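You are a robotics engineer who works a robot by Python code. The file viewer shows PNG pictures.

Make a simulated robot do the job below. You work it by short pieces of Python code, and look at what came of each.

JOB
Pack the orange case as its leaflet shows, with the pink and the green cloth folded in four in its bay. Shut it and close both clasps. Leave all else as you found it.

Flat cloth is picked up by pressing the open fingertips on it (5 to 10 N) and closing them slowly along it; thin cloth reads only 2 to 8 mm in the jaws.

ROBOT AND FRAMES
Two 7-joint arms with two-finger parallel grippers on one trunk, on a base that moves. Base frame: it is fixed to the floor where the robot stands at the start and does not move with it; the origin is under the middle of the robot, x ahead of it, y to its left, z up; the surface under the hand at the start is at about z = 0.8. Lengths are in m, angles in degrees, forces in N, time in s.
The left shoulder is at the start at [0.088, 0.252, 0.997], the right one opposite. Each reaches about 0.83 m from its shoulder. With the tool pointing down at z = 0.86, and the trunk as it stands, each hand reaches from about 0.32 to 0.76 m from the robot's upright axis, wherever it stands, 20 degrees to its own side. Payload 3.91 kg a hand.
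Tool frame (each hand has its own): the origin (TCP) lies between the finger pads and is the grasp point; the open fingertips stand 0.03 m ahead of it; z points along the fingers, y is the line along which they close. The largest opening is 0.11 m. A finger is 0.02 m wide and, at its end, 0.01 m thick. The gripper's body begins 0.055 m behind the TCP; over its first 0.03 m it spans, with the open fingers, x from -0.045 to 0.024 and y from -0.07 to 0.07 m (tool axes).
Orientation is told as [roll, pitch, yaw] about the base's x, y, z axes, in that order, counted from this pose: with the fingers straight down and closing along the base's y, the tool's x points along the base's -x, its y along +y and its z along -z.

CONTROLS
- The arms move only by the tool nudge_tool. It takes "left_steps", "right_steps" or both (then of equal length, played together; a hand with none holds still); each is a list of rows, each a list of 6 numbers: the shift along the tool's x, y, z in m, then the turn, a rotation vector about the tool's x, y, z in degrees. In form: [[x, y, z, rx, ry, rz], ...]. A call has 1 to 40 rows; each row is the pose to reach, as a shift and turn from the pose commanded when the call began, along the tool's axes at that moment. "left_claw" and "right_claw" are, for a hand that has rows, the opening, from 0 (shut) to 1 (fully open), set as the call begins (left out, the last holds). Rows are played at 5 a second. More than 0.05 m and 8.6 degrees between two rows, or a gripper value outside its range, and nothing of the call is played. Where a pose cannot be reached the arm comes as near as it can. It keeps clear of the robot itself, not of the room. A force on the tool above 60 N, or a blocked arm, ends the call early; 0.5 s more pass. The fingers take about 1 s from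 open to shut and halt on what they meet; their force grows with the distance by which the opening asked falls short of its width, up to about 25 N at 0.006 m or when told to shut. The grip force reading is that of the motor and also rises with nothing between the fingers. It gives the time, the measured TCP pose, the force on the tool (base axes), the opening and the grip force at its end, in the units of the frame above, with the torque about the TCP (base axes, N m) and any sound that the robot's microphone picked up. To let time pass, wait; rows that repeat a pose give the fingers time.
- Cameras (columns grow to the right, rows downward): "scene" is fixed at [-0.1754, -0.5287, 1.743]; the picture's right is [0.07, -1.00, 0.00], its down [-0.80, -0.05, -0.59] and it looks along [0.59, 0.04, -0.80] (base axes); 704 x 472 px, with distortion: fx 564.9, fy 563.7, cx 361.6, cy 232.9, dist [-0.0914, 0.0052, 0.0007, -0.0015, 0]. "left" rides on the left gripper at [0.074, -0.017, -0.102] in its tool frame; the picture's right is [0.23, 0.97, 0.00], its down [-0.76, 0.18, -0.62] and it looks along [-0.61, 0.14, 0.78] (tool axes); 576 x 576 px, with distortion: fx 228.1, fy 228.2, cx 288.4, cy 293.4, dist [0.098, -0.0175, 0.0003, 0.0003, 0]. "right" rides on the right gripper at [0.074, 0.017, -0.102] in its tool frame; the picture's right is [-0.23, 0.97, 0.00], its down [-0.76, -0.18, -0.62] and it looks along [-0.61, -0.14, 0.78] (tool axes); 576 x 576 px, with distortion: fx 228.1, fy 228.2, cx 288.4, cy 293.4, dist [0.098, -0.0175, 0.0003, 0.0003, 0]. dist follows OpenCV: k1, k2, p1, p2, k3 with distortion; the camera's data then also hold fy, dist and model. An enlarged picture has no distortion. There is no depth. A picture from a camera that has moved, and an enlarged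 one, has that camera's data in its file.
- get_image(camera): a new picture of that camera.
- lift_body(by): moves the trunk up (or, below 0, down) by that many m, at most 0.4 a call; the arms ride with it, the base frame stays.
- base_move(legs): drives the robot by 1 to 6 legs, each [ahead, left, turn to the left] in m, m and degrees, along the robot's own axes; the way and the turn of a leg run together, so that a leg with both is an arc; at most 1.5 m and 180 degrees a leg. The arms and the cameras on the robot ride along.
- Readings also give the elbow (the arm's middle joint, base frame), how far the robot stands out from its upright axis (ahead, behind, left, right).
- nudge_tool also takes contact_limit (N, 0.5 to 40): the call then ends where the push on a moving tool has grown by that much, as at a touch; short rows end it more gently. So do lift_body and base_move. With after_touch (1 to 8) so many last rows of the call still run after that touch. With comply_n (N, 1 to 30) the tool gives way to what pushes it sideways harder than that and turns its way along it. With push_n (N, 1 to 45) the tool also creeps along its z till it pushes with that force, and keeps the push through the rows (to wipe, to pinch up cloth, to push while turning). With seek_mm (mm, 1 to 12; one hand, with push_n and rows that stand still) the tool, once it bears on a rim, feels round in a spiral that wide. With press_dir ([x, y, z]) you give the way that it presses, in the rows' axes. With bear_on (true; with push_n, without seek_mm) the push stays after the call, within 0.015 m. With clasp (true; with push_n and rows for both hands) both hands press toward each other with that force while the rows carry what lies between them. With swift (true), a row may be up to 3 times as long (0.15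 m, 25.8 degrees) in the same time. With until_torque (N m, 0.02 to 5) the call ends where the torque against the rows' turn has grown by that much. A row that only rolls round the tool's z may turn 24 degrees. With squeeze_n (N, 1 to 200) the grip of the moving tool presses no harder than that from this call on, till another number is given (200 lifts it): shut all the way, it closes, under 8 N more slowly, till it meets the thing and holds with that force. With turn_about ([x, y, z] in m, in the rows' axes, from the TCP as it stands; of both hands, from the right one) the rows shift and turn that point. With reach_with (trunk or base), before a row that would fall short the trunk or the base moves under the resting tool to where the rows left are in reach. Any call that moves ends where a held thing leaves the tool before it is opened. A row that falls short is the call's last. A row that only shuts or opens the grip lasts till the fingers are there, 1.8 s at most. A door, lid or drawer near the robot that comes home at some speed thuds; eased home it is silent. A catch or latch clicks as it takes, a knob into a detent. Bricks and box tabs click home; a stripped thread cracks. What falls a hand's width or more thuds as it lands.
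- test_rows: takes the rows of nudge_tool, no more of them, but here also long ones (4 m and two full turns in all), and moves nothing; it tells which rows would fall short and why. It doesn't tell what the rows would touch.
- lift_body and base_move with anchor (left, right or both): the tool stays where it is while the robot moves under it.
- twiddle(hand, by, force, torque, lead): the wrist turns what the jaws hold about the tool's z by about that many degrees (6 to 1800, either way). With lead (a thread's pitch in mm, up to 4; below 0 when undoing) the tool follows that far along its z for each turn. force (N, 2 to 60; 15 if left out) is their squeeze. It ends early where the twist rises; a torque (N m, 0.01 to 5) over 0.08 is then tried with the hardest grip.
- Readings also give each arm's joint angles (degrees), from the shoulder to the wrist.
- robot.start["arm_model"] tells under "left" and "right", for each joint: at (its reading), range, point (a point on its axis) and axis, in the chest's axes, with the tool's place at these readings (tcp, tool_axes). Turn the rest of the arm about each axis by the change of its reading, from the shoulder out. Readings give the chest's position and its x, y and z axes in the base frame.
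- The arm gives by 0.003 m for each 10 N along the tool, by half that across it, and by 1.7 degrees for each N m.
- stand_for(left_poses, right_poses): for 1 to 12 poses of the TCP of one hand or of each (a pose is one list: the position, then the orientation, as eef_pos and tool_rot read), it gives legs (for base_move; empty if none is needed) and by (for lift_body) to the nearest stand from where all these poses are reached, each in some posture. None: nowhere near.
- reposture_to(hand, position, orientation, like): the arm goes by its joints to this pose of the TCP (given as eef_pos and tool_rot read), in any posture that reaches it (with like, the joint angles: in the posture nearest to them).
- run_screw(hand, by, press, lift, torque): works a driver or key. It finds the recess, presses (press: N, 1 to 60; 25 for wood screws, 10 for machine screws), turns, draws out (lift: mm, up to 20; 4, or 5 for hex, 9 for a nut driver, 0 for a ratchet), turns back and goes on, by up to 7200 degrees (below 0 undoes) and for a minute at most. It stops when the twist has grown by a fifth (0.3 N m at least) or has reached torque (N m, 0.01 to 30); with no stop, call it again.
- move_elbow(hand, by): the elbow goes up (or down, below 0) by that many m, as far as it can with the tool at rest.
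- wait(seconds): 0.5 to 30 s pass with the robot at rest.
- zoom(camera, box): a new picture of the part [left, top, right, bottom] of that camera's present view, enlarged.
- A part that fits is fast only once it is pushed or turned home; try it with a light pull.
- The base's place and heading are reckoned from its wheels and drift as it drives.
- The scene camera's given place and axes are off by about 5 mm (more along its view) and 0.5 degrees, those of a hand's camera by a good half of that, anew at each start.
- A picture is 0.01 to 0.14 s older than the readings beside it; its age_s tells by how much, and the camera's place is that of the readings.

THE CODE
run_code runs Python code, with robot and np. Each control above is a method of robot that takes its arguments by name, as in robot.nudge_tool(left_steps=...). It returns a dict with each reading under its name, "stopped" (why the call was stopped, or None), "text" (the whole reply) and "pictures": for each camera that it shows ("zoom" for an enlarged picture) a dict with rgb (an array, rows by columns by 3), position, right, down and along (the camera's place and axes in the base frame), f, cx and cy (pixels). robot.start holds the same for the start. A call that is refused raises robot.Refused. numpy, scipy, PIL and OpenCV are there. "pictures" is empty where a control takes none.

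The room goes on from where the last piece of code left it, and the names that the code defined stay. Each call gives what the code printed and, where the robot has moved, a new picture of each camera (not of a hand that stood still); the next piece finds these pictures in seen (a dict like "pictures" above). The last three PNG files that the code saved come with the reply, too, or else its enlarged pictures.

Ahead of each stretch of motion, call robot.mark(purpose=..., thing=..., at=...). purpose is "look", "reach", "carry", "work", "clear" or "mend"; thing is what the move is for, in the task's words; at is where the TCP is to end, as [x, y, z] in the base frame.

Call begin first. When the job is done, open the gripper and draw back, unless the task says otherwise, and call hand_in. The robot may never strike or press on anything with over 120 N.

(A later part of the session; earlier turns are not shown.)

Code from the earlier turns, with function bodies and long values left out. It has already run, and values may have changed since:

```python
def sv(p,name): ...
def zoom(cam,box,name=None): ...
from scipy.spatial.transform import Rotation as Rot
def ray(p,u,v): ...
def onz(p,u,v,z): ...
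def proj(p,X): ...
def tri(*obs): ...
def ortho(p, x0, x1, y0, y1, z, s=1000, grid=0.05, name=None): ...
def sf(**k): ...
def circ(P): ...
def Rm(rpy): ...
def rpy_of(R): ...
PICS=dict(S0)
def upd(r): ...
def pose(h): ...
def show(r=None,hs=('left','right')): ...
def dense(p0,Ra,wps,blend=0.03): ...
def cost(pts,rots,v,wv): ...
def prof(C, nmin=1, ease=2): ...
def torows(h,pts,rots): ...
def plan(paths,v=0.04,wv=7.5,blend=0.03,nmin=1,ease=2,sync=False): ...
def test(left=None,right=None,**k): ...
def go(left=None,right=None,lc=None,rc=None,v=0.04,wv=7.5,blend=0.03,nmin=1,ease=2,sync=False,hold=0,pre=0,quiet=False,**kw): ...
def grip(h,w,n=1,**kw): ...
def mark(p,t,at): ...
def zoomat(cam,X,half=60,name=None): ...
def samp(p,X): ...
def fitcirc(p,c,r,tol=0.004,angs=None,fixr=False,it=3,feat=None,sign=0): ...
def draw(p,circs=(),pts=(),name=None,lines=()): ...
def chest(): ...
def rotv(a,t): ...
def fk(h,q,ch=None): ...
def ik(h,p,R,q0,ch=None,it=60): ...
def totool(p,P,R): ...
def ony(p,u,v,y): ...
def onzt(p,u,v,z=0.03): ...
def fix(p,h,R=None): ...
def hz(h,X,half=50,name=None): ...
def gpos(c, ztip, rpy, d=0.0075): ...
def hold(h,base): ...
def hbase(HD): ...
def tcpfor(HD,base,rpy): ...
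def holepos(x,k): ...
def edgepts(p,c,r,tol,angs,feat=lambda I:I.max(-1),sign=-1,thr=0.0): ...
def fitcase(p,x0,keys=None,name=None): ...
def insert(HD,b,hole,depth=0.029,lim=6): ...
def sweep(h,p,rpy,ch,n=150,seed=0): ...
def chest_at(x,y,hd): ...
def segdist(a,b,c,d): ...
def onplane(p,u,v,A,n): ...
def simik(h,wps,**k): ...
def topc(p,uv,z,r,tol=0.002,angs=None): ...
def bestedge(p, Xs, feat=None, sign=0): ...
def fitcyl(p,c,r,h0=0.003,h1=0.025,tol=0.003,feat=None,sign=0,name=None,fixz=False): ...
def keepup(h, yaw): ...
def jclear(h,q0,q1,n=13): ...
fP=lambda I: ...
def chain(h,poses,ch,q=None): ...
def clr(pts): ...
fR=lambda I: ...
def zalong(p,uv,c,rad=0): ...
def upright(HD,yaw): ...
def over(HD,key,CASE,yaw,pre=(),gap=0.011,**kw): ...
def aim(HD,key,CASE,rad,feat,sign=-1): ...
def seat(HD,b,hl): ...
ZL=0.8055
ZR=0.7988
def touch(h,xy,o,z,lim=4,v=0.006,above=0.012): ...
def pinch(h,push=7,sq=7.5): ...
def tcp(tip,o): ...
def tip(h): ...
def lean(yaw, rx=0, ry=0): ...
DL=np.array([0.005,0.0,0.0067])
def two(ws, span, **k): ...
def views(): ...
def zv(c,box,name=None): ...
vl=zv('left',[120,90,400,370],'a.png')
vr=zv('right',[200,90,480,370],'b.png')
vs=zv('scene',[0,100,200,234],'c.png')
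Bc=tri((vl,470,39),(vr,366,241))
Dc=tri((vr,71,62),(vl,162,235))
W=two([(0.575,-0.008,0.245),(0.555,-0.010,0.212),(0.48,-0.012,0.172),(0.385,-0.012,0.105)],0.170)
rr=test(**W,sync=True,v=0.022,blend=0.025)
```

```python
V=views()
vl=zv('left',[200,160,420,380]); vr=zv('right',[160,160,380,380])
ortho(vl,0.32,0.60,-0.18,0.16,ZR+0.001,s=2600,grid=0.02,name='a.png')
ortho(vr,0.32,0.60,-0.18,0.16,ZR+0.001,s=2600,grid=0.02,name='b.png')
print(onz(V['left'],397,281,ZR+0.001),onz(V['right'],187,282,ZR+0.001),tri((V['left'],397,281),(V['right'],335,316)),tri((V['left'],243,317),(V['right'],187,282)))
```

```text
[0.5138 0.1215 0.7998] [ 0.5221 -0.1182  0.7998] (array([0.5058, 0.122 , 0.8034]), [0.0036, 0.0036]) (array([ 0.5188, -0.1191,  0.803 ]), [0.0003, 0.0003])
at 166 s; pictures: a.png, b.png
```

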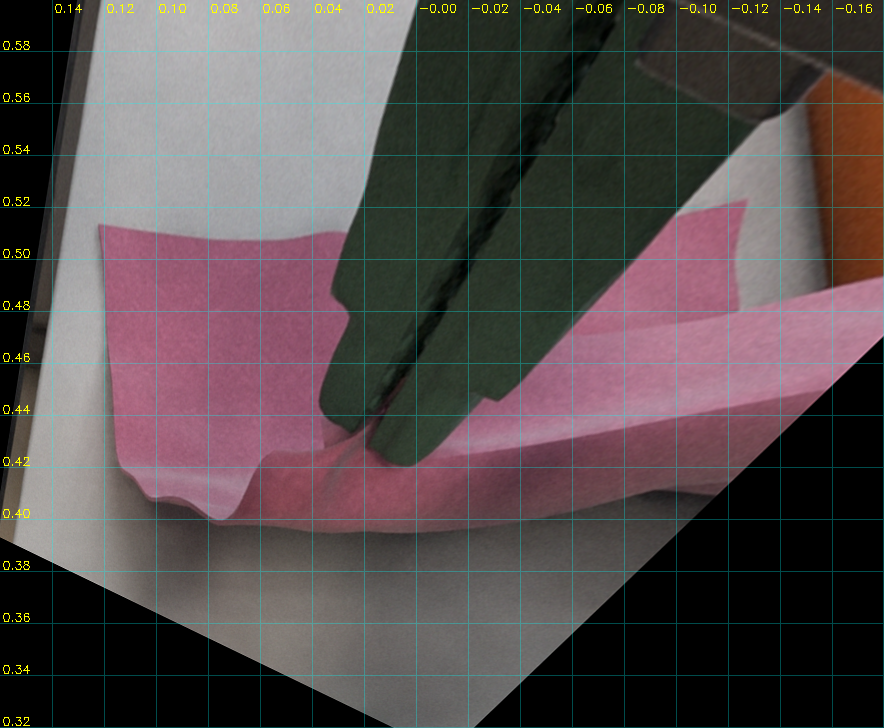

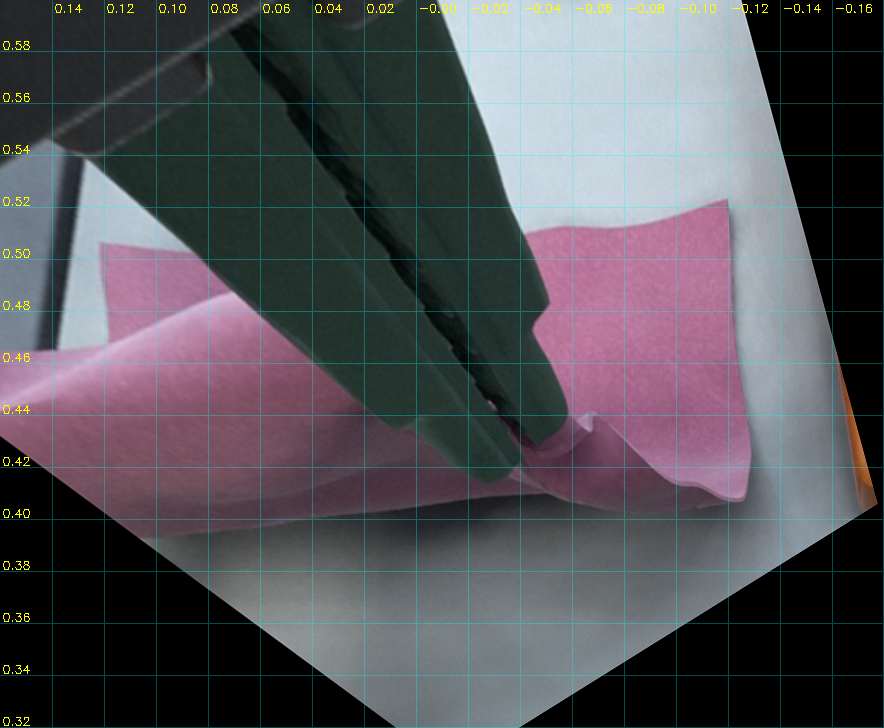

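```python
W=two([(0.41,-0.004,0.085,0.5),(0.46,0.003,0.052,1),(0.485,0.004,0.012,1.5)],[0.171,0.173,0.174])
rr=test(**W,sync=True,v=0.018,blend=0.03)
if 'fall short' not in rr['text']:
    mark('work','pink cloth',W['right'][-1][0])
    r=go(**W,sync=True,v=0.018,blend=0.03)
    print(tip('left')-DL,tip('right'))
    V=views()
    ortho(V['left'],0.32,0.60,-0.18,0.16,ZR+0.004,s=2600,grid=0.02,name='a.png')
    ortho(V['right'],0.32,0.60,-0.18,0.16,ZR+0.004,s=2600,grid=0.02,name='b.png')
```

```text
10 rows: every row is in reach
left [0.4874, 0.0983, 0.846] [-11.4, -10.2, -39.4] F [-0.2, -1.4, 0.5] w 0.0023 g 25.2 elb [0.356, 0.4211, 1.0911] q [86.9, 37.6, -91.3, 105.3, -106.3, 66.0, -152.1]
right [0.4878, -0.0906, 0.8402] [10.0, -11.3, 48.5] F [-0.3, 2.0, 0.7] w 0.0021 g 24.6 elb [0.3748, -0.4151, 1.1049] q [91.6, 32.4, -98.0, 102.3, 76.0, -62.2, 21.8]
[0.4827 0.0904 0.8104] [ 0.4877 -0.0828  0.8112]
at 168 s; pictures: scene, right, left, a.png, b.png
```

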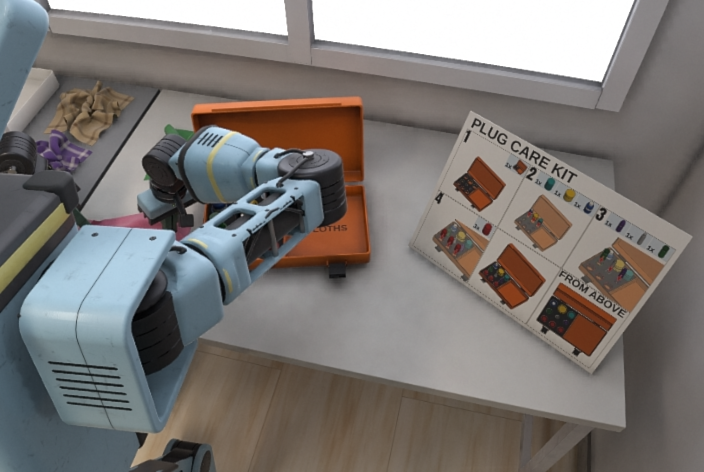

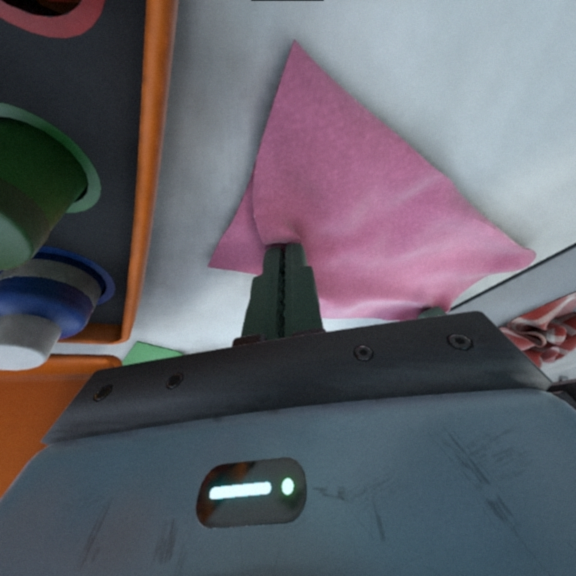

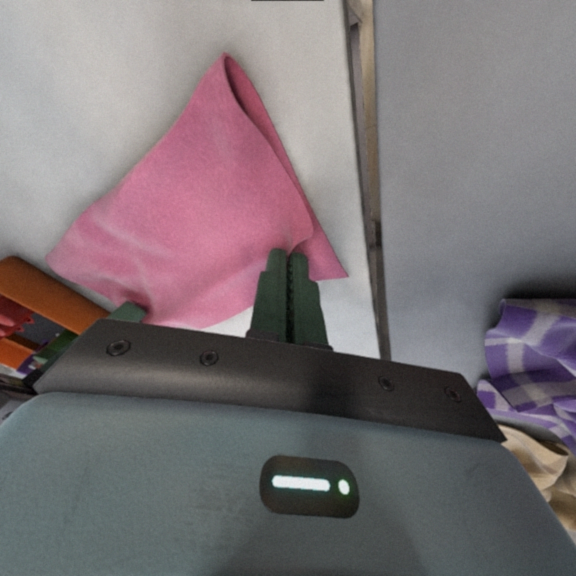

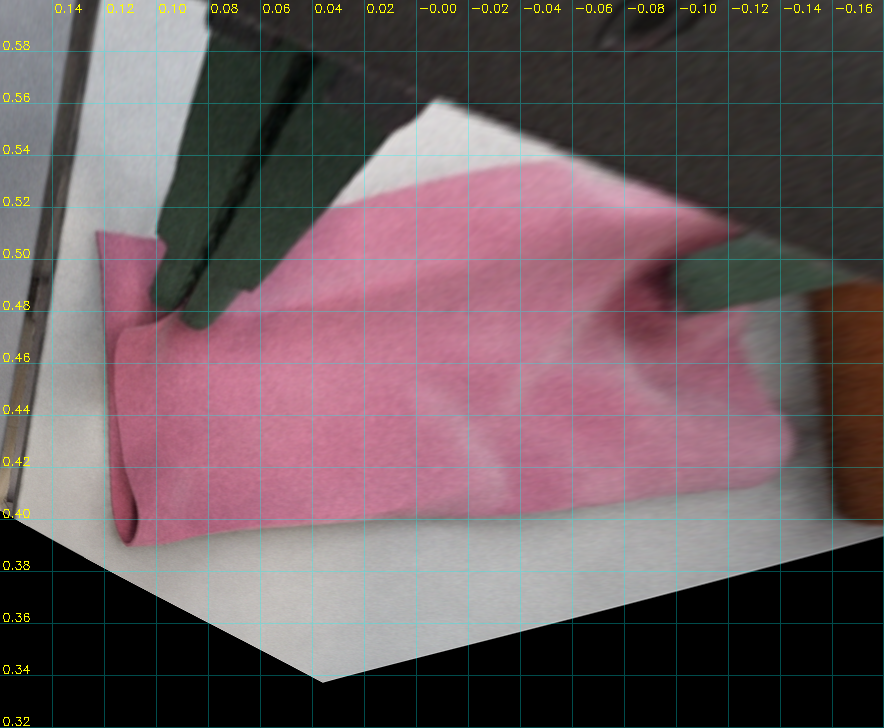

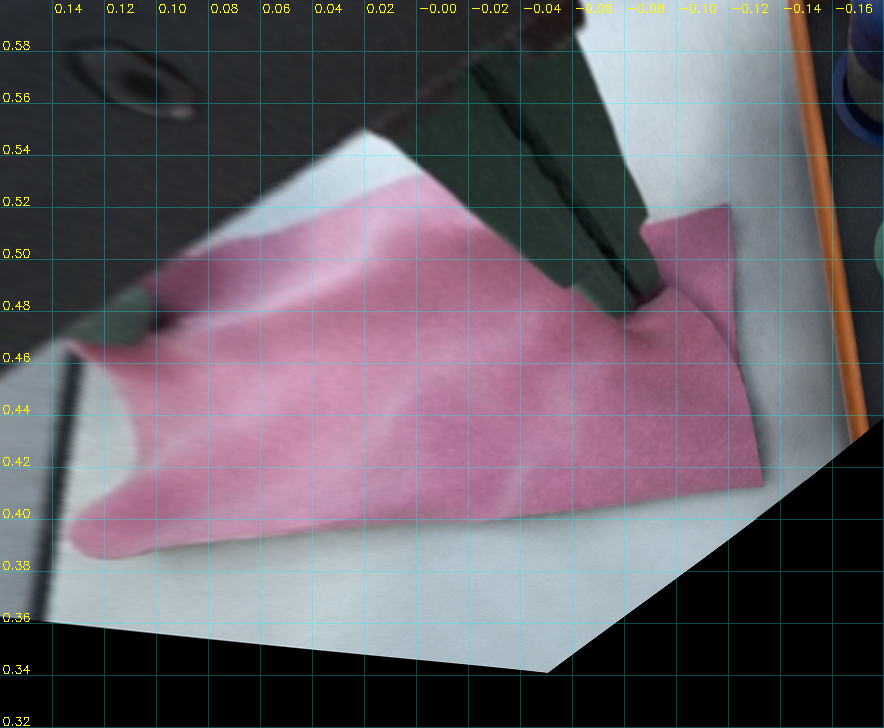

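```python
mark('clear','pink cloth',pose('right')[0]+[0,0,0.05])
r=upd(robot.nudge_tool(left_steps=[[0]*6],right_steps=[[0]*6],left_claw=0.032/0.11,right_claw=0.032/0.11)); show(r)
PL,RL=pose('left'); PR,RR=pose('right')
wl=[(PL+[0,0,0.045],RL),([0.49,0.12,0.96],[0,0,10])]
wr=[(PR+[0,0,0.045],RR),([0.435,-0.095,0.905],[0,0,3])]
rr=test(left=wl,right=wr)
if 'fall short' not in rr['text']:
    mark('reach','pink cloth',[0.435,-0.095,0.83])
    r=go(left=wl,right=wr,v=0.025,blend=0.02)
    V=views()
    vl=zv('left',[0,20,340,360]); 
    ortho(vl,0.32,0.60,-0.18,0.16,ZR+0.004,s=2600,grid=0.02,name='a.png')
    ortho(V['right'],0.32,0.60,-0.18,0.16,ZR+0.004,s=2600,grid=0.02,name='b.png')
```

```text
left [0.4871, 0.0992, 0.846] [-11.0, -9.8, -39.5] F [-0.6, 0.6, 0.3] w 0.0322 g 0.1 elb [0.356, 0.421, 1.0919] q [87.0, 37.5, -91.5, 105.3, -106.4, 66.4, -151.9]
right [0.4888, -0.0905, 0.8402] [9.6, -10.9, 48.6] F [0.4, 0.0, 0.3] w 0.032 g 0.1 elb [0.3761, -0.4139, 1.106] q [91.7, 32.1, -98.1, 102.0, 75.9, -62.6, 22.0]
11 rows: every row is in reach
left [0.4907, 0.1202, 0.9605] [-0.2, 0.3, 10.0] F [-0.3, 0.3, 0.4] w 0.0322 g 0.2 elb [0.382, 0.4099, 1.152] q [100.0, 35.2, -86.7, 110.0, -97.9, 90.4, -95.4]
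right [0.4341, -0.0955, 0.9052] [0.2, -0.1, 3.0] F [0.6, 0.0, 0.3] w 0.032 g 0.0 elb [0.3931, -0.3989, 1.138] q [98.8, 29.4, -96.8, 115.9, 76.0, -83.2, 84.7]
at 172 s; pictures: scene, right, left, a.png, b.png
```

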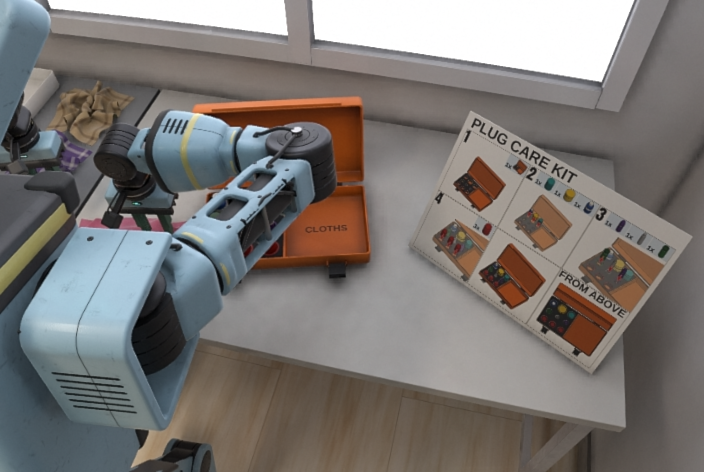

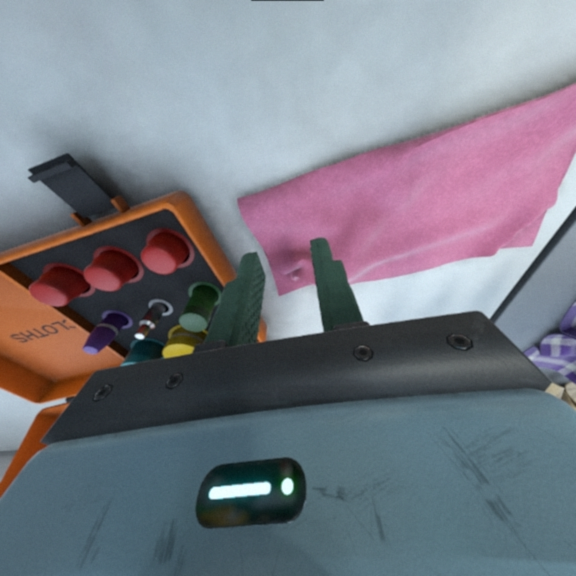

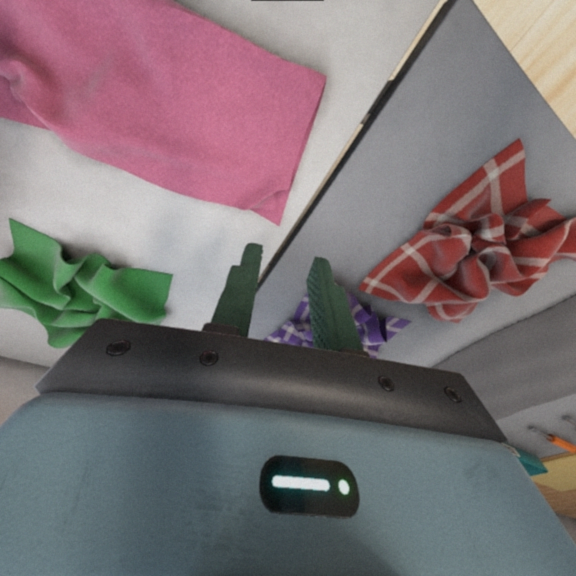

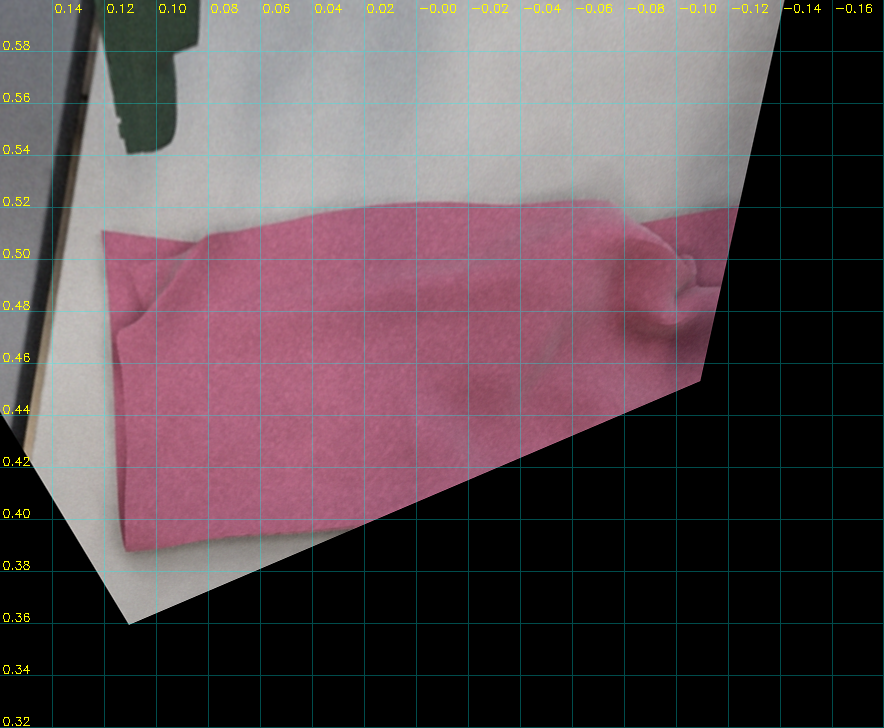

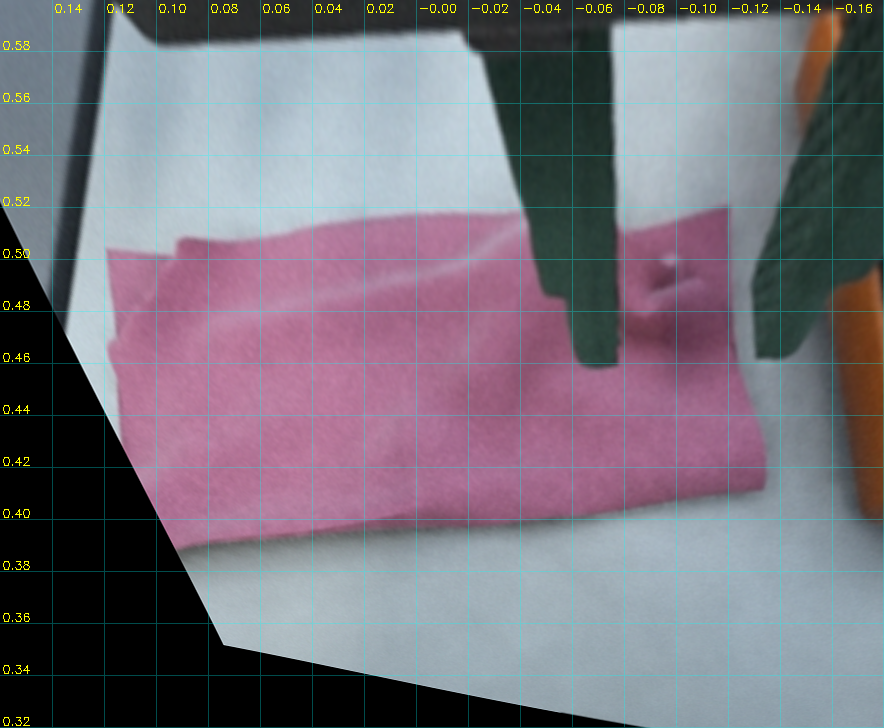

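```python
zv('left',[225,160,305,240],'a.png'); zv('right',[255,230,335,310],'b.png'); zv('left',[0,30,110,140],'c.png');
```

```text
at 172 s; pictures: a.png, b.png, c.png
```

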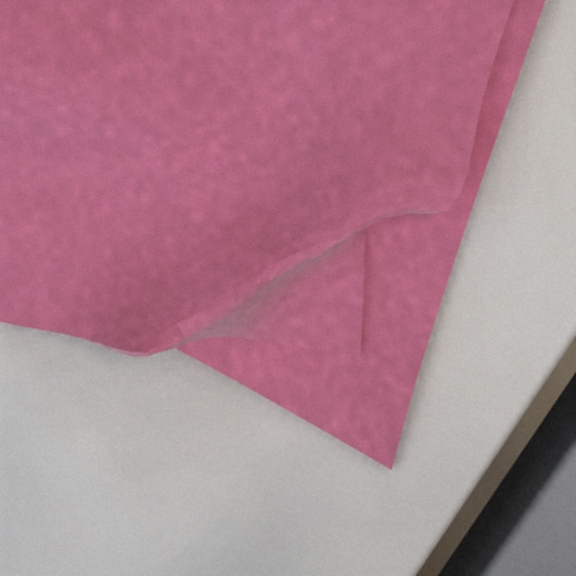

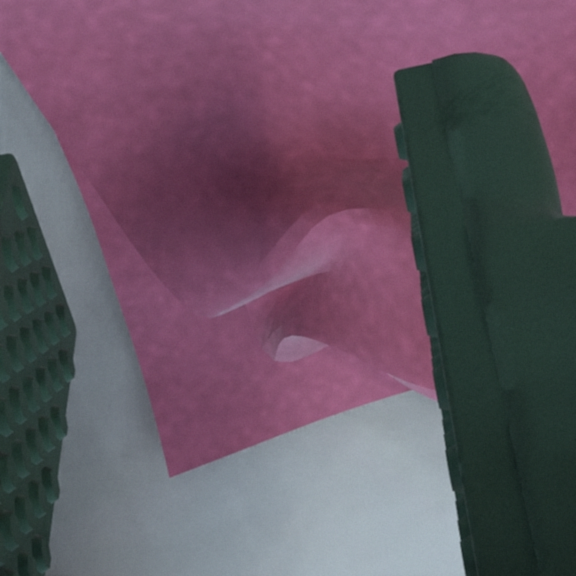

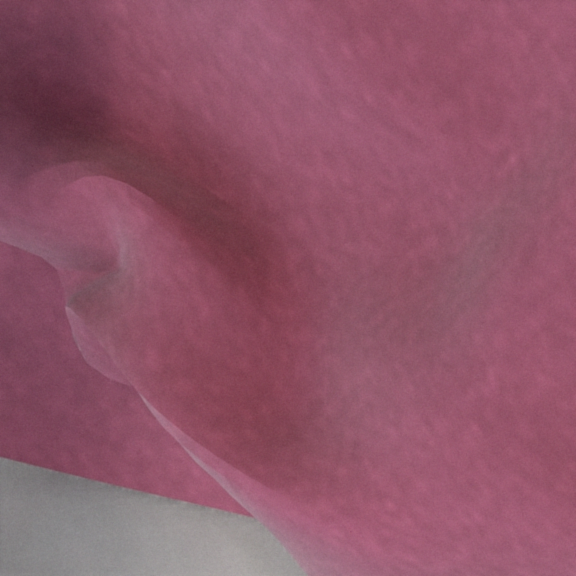

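```python
oN=[0,0,7]
def touch(h,xy,o,z,lim=4,v=0.006,above=0.012):
    # a quick leg to just above, then a slow one to the touch
    P,_=pose(h); top=np.r_[xy,z+0.03+above]
    if np.linalg.norm(P-top)>0.03: go(**{h:[(top+[0,0,0.004],o)]},v=0.03,quiet=True)
    return go(**{h:[(top,o),(np.r_[xy,z+0.03-0.008],o)]},v=v,blend=0.005,ease=1,contact_limit=lim)
mark('reach','pink cloth',[0.438,-0.1035,ZR+0.032])
r=go(right=[([0.438,-0.1035,ZR+0.03+0.022],oN)],rc=0.035,v=0.03)
r=touch('right',[0.438,-0.1035],oN,ZR)
zA=hz('right',tip('right'),80,'a.png')
mark('work','pink cloth',pose('right')[0])
r=pinch('right',push=8)
zA=hz('right',tip('right'),80,'b.png')
```

```text
right [0.4388, -0.1037, 0.8508] [0.2, 0.0, 7.3] F [0.3, 0.0, 0.4] w 0.0351 g 0.1 elb [0.385, -0.401, 1.1101] q [93.8, 29.6, -100.1, 111.7, 70.1, -78.6, 77.8]
STOPPED: stopped in row 7 (right hand): the force on the tool changed by as much as was asked; the commanded pose now lies on the row's line, as far along as the tool got
right [0.4375, -0.1031, 0.8309] [-0.3, 0.0, 6.8] F [0.4, 0.0, 1.7] w 0.0351 g 0.0 elb [0.384, -0.3961, 1.0979] q [91.6, 28.7, -101.0, 109.7, 67.9, -77.8, 78.1]
right [0.4376, -0.103, 0.8304] [-0.3, 0.0, 6.7] F [-0.1, -0.7, 8.0] w 0.0351 g 0.1 elb [0.3829, -0.396, 1.0979] q [91.5, 28.6, -101.0, 109.6, 67.8, -77.7, 78.1]
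right [0.438, -0.1029, 0.8304] [-0.3, 0.2, 6.5] F [-0.2, -0.6, 8.0] w 0.0026 g 7.9 elb [0.3831, -0.3948, 1.0971] q [91.4, 28.6, -100.8, 109.3, 68.1, -77.9, 78.0]
at 179 s; pictures: scene, right, a.png, b.png
```

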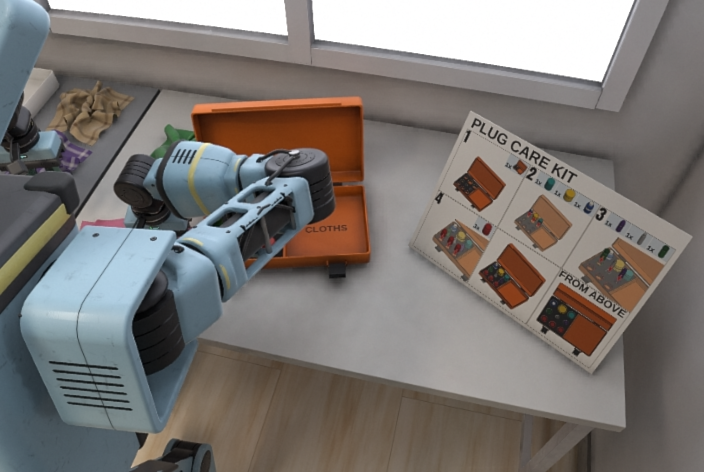

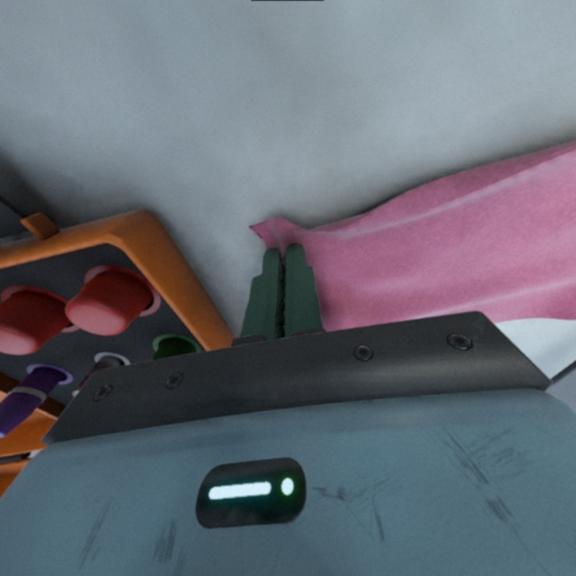

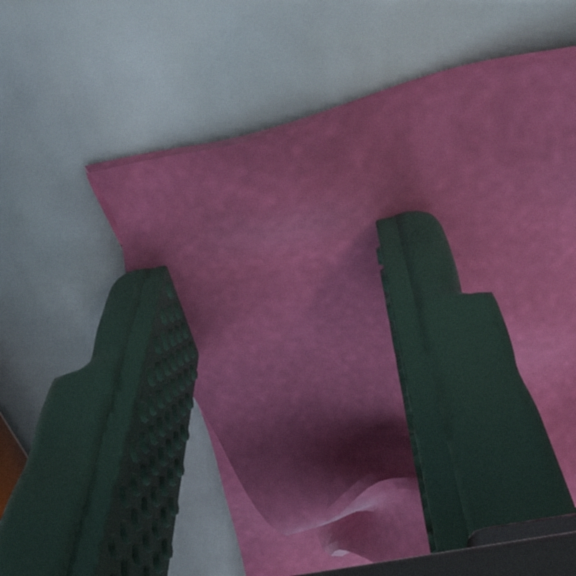

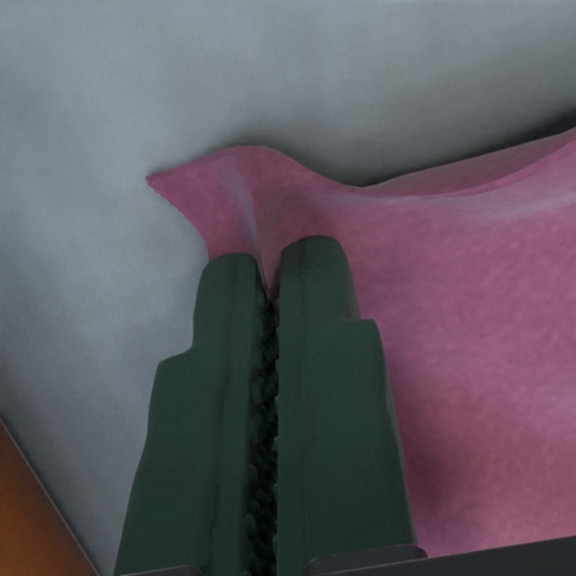

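```python
tr=tip('right')+[0,0,0.005]
oRn=[0,-28,7]; oF=[0,0,187]
wr=[(tcp(tr,oRn),oRn)]
wl=[([0.505,0.09,0.95],[0,0,95]),([0.515,0.01,0.925],[0,0,165]),([0.515,-0.085,0.875],oF)]
rr=test(left=wl,right=wr,wv=8.3,blend=0.05)
print(simik('left',wl)[-1][0])
if 'fall short' not in rr['text']:
    mark('reach','pink cloth',[0.51,-0.09,0.838])
    rows=plan({'left':wl},wv=8.3,blend=0.05); n=len(rows['left_steps'])
    rs=plan({'right':wr},wv=4)['right_steps']; rs=[[0.]*6]+rs; rs+= [rs[-1]]*(n-len(rs))
    r=upd(robot.nudge_tool(left_steps=rows['left_steps'],right_steps=rs,left_claw=0.036/0.11,right_claw=0,squeeze_n=200)); show(r)
    V=views()
    vl=zv('left',[170,110,410,350],'b.png')
    ortho(vl,0.42,0.56,-0.15,-0.01,ZR+0.003,s=6000,grid=0.01,name='a.png')
```

```text
24 rows: every row is in reach
[  86.6818   -1.7065  -82.4867   73.4914 -114.3385   90.8847   80.6284]
left [0.5151, -0.0845, 0.8746] [-0.3, -0.2, -173.1] F [-0.7, 0.5, 0.1] w 0.0364 g 0.2 elb [0.4019, 0.201, 1.0711] q [86.3, -1.9, -81.9, 73.3, -114.8, 91.5, 80.3]
right [0.423, -0.1044, 0.8314] [0.3, -28.2, 7.2] F [-0.6, 0.3, 8.3] w 0.0021 g 25.5 elb [0.366, -0.4141, 1.0771] q [87.3, 31.9, -108.5, 126.2, 27.6, -81.2, 98.7]
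at 184 s; pictures: scene, right, left, b.png, a.png
```

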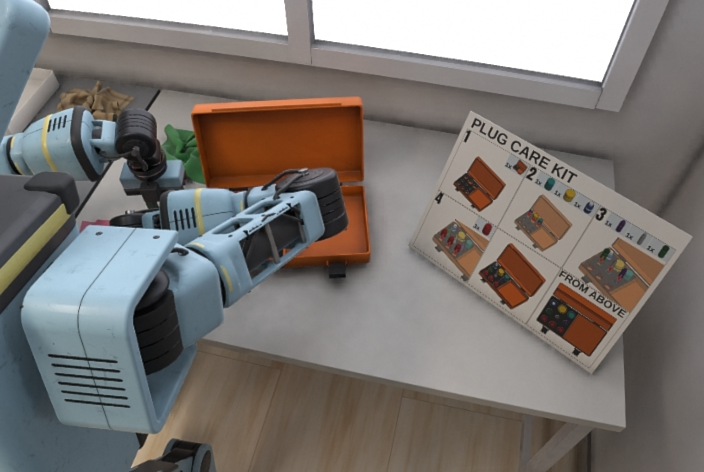

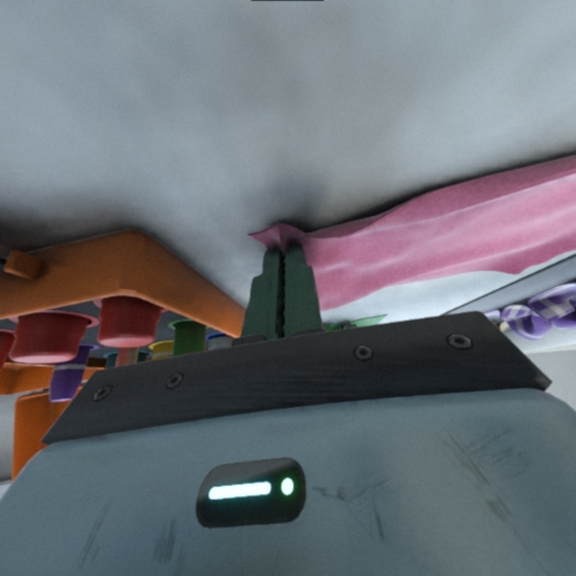

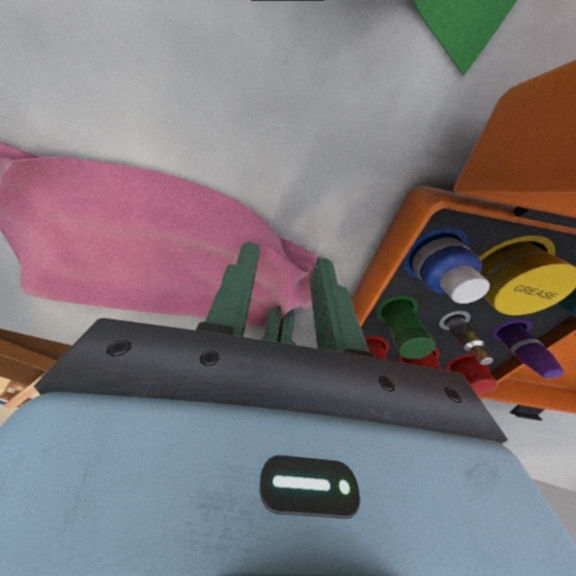

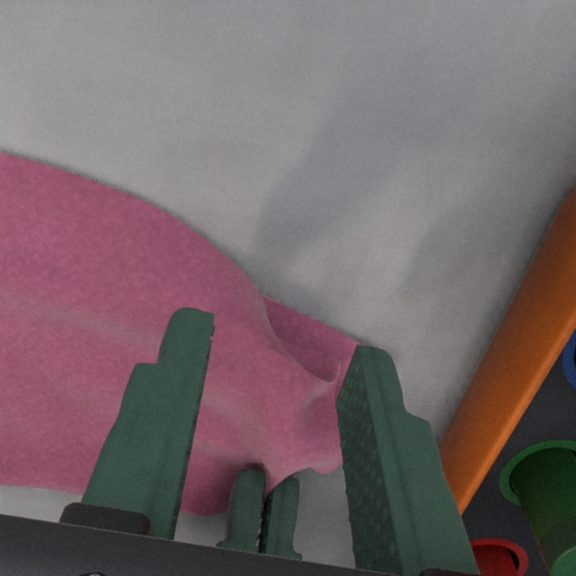

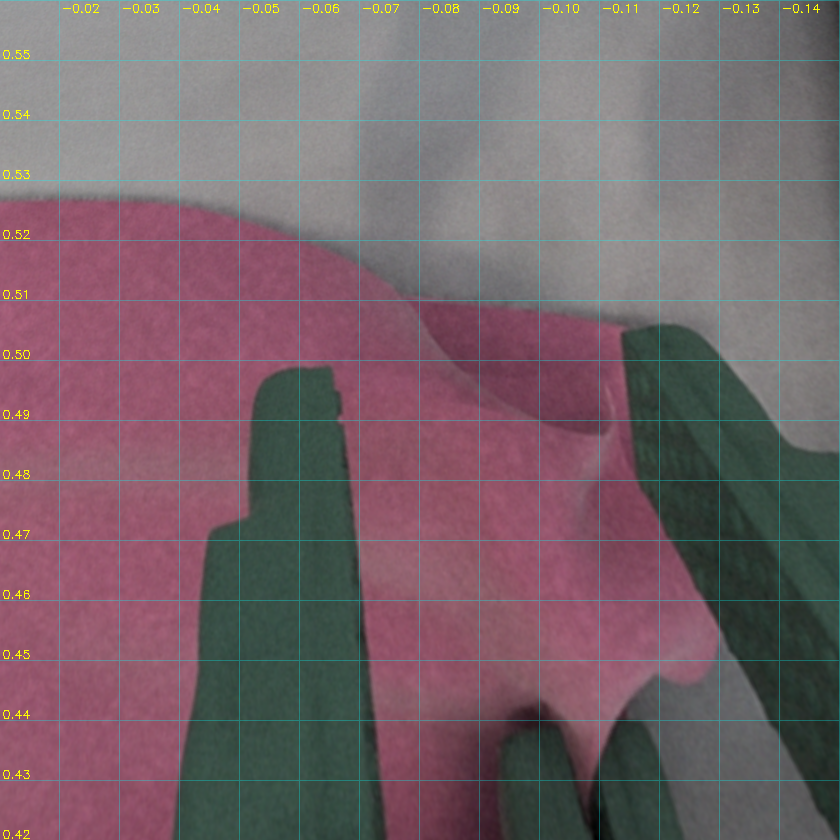

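```python
PR,RR=pose('right')
oF=[0,0,183]
r=go(left=[([0.504,-0.093,ZL+0.03+0.02],oF)],right=[(PR+[0,0,0.005],RR)],v=0.015)
V=views()
vl=zv('left',[220,180,380,340],'b.png')
ortho(vl,0.42,0.56,-0.15,-0.01,ZR+0.002,s=6000,grid=0.01,name='a.png');
```

```text
left [0.5044, -0.0933, 0.8557] [0.2, 0.2, -176.9] F [-0.4, 0.2, 0.0] w 0.0364 g 0.1 elb [0.397, 0.1969, 1.0621] q [84.7, -2.7, -83.8, 73.3, -116.2, 89.2, 77.9]
right [0.4233, -0.106, 0.833] [0.1, -28.0, 7.2] F [0.1, 0.6, 0.8] w 0.0021 g 25.0 elb [0.3661, -0.4151, 1.0782] q [87.5, 32.1, -108.3, 126.4, 28.0, -81.4, 98.5]
at 185 s; pictures: scene, left, b.png, a.png
```

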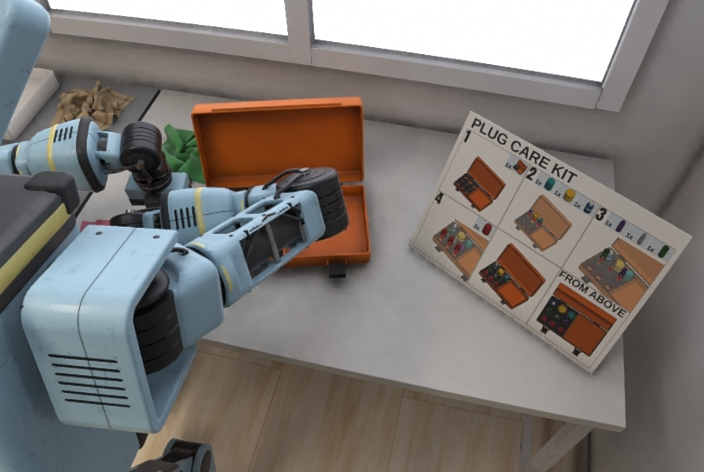

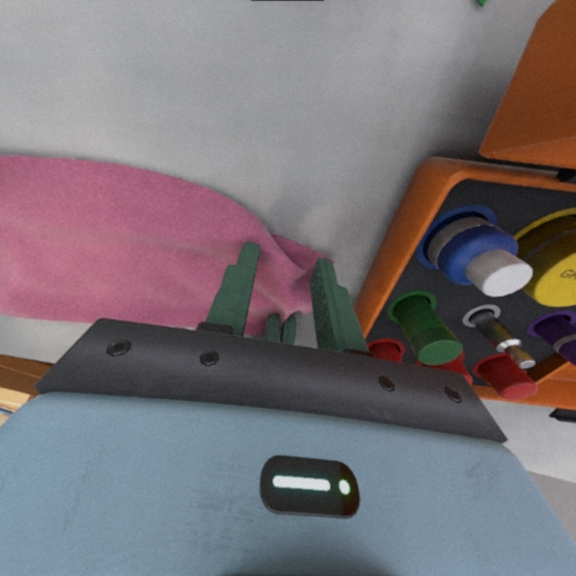

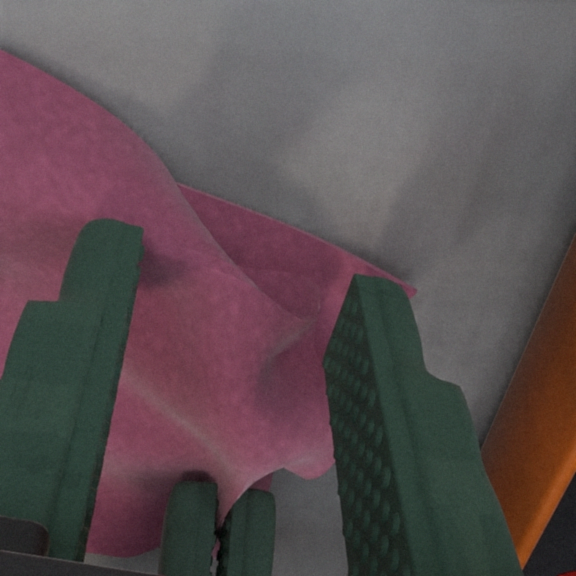

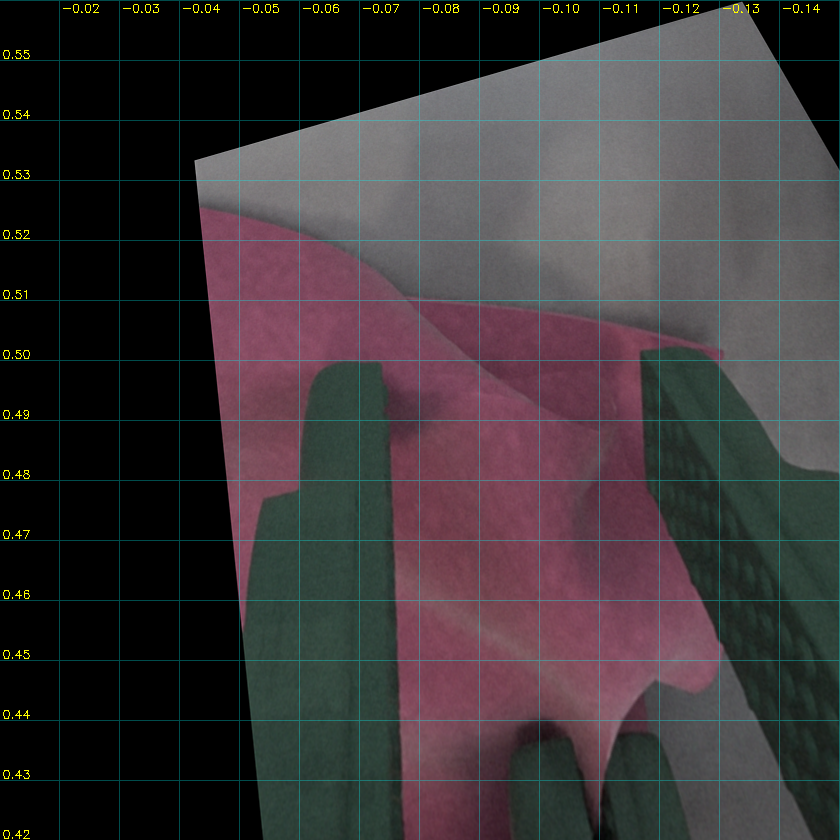

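```python
tr=tip('right')+[0,0,0.002]; oRn=[0,-34,7]; oF=[0,0,185]
xy=[0.5005,-0.0965]
r=go(left=[(np.r_[xy,ZL+0.03+0.016],oF)],right=[(tcp(tr,oRn),oRn)],v=0.015,wv=4)
r=touch('left',xy,oF,ZL)
vl=zv('left',[220,180,380,340],'a.png')
```

```text
left [0.5003, -0.0967, 0.8519] [0.2, 0.3, -175.2] F [-0.6, 0.6, 0.4] w 0.0364 g 0.0 elb [0.3958, 0.1938, 1.059] q [84.1, -3.1, -84.0, 73.2, -116.8, 89.1, 80.1]
right [0.4208, -0.1059, 0.8335] [0.2, -34.2, 6.9] F [0.0, 0.4, 0.7] w 0.0021 g 24.9 elb [0.3609, -0.415, 1.0678] q [85.6, 32.1, -110.2, 128.2, 18.7, -84.2, 101.7]
STOPPED: stopped in row 6 (left hand): the force on the tool changed by as much as was asked; the commanded pose now lies on the row's line, as far along as the tool got
left [0.5001, -0.0969, 0.8373] [-0.4, -0.2, -174.6] F [0.0, 0.3, 1.5] w 0.0364 g 0.1 elb [0.3918, 0.1888, 1.053] q [83.1, -3.9, -84.7, 70.8, -117.2, 88.1, 79.7]
at 188 s; pictures: scene, right, left, a.png
```

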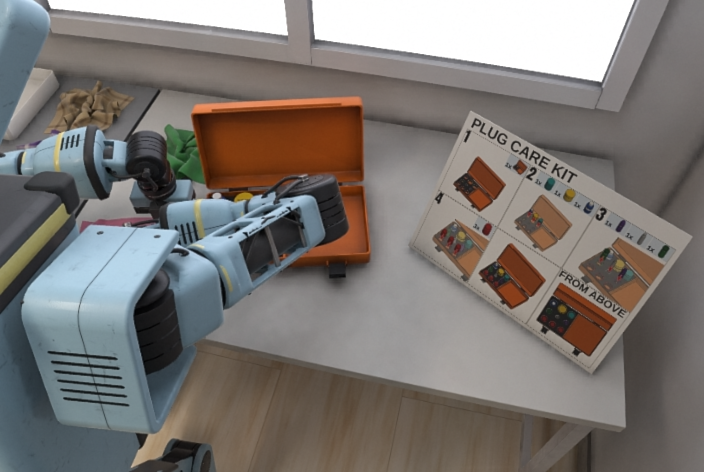

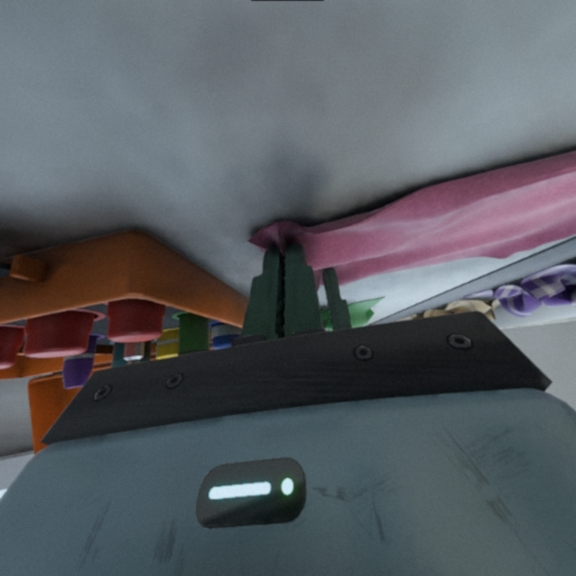

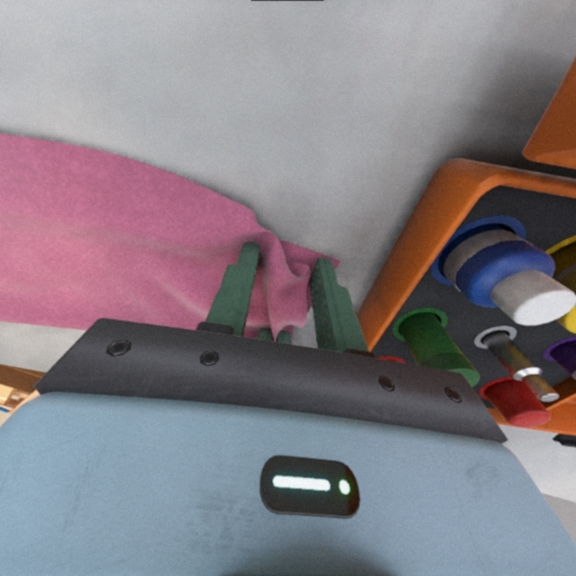

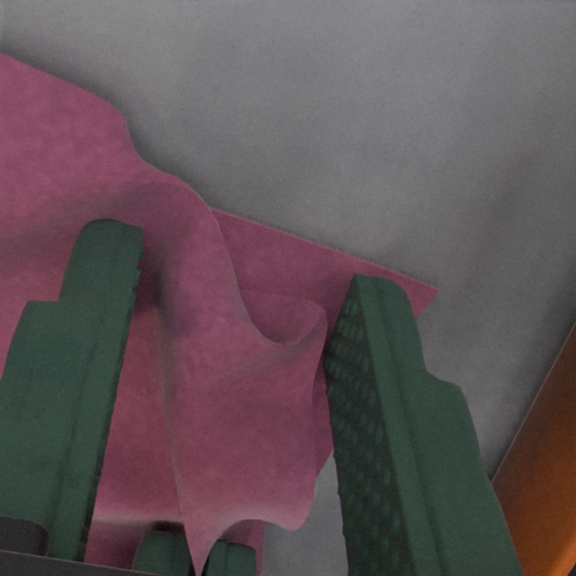

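```python
oF2=lean(185,rx=2.2); t=tip('left')+[0,0.0005,-0.0005]
mark('work','pink cloth',pose('left')[0])
r=go(left=[(tcp(t,oF2),oF2)],v=0.01)
r=pinch('left',push=8)
vl=zv('left',[220,180,380,340],'a.png')
```

```text
left [0.5001, -0.0972, 0.8372] [-1.9, -0.1, -175.2] F [0.3, 0.7, 3.7] w 0.0361 g 0.0 elb [0.392, 0.184, 1.0559] q [83.5, -4.8, -85.3, 69.7, -117.1, 89.1, 79.1]
left [0.5004, -0.0969, 0.837] [-1.6, -0.1, -175.2] F [0.0, 0.5, 7.1] w 0.0364 g 0.1 elb [0.3918, 0.1849, 1.0551] q [83.4, -4.7, -85.2, 69.8, -117.1, 88.8, 79.0]
left [0.5, -0.0968, 0.8369] [-1.7, 0.3, -175.3] F [0.1, -0.4, 6.9] w 0.0052 g 7.4 elb [0.3918, 0.1849, 1.0551] q [83.5, -4.6, -85.4, 70.2, -117.4, 88.8, 79.3]
at 193 s; pictures: scene, left, a.png
```

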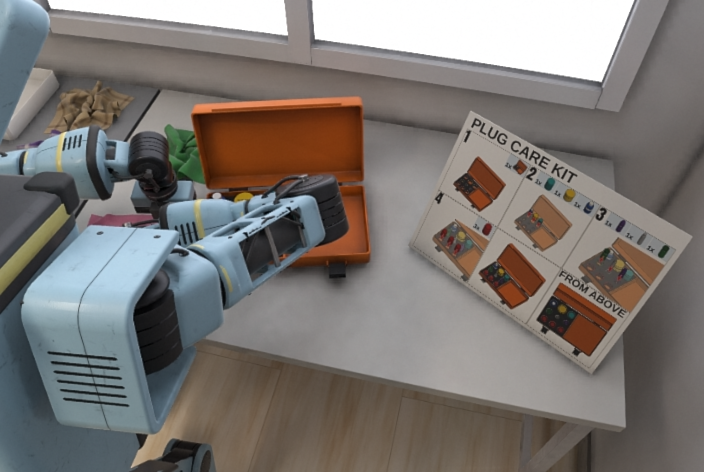

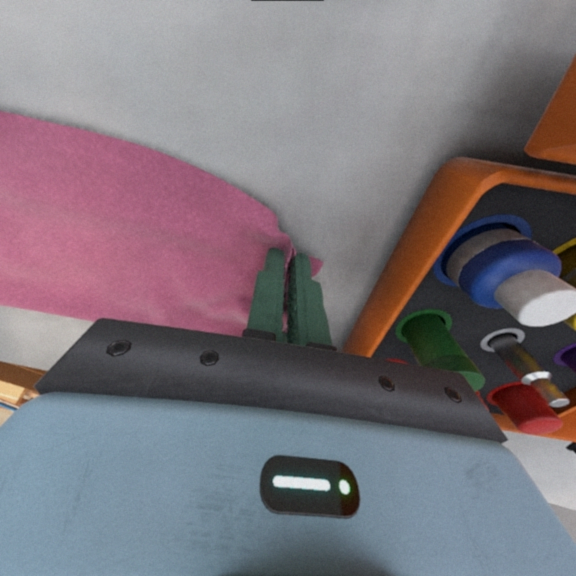

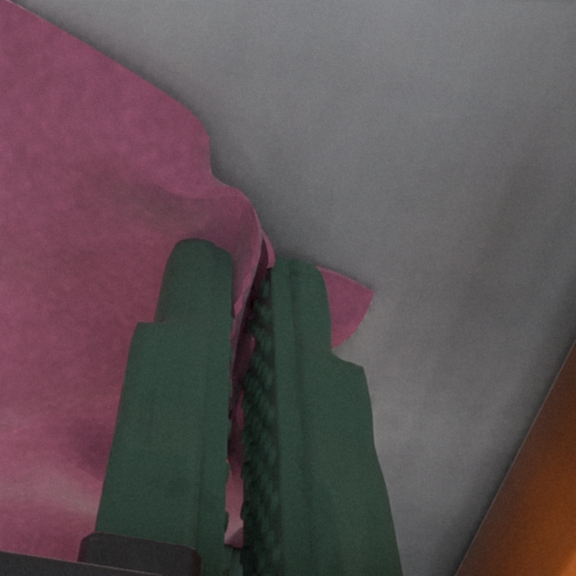

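```python
def two2(ws,sep=0.061,ln=22,lf=12):
    # ws: (x,y,height,yaw) of the middle between the near (right) and far (left) fingertips
    wl=[];wr=[]
    for w in ws:
        a=w[3]; Rz=Rot.from_euler('z',a,degrees=True).as_matrix(); m=np.array([w[0],w[1],ZR+w[2]]); d=Rz@np.array([sep/2,0,0])
        l1,l2=(w[4],w[5]) if len(w)>4 else (ln,lf)
        RL_=Rm([0,-l2,180+a]); RR_=Rm([0,-l1,a])
        wl.append((m+d+DL-0.03*RL_[:,2],RL_)); wr.append((m-d-0.03*RR_[:,2],RR_))
    return dict(left=wl,right=wr)
print(tip('left')-DL,tip('right'))
W=two2([(0.467,-0.092,0.04,6,32,3),(0.467,-0.075,0.14,5,26,10),(0.467,-0.085,0.235,4,24,12)],sep=0.060)
rr=test(**W,sync=True,v=0.028)
if 'fall short' not in rr['text']:
    mark('work','pink cloth',W['right'][-1][0])
    r=go(**W,sync=True,v=0.028,lc=0,rc=0,squeeze_n=200,pre=1,hold=2)
    print(tip('left')-DL,tip('right'))
    vs=zv('scene',[40,90,240,224],'a.png'); vl=zv('left',[150,60,430,340],'b.png'); vr=zv('right',[150,60,430,340],'c.png')
```

```text
[ 0.4951 -0.0959  0.8002] [ 0.4373 -0.1035  0.8087]
11 rows: every row is in reach
left [0.5084, -0.0835, 1.0669] [-0.2, -12.3, -175.8] F [-3.6, -0.4, 0.0] w 0.0039 g 25.3 elb [0.4269, 0.1991, 1.2061] q [109.8, -2.3, -80.3, 69.9, -80.9, 102.0, 78.5]
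right [0.4254, -0.0881, 1.0616] [-0.1, -24.2, 4.0] F [3.3, 0.6, 0.7] w 0.0021 g 24.4 elb [0.3999, -0.3961, 1.2101] q [110.9, 28.8, -83.7, 134.1, 71.6, -98.6, 98.7]
[ 0.497  -0.0839  1.0309] [ 0.4377 -0.0873  1.0342]
at 196 s; pictures: scene, right, left, a.png, b.png, c.png
```

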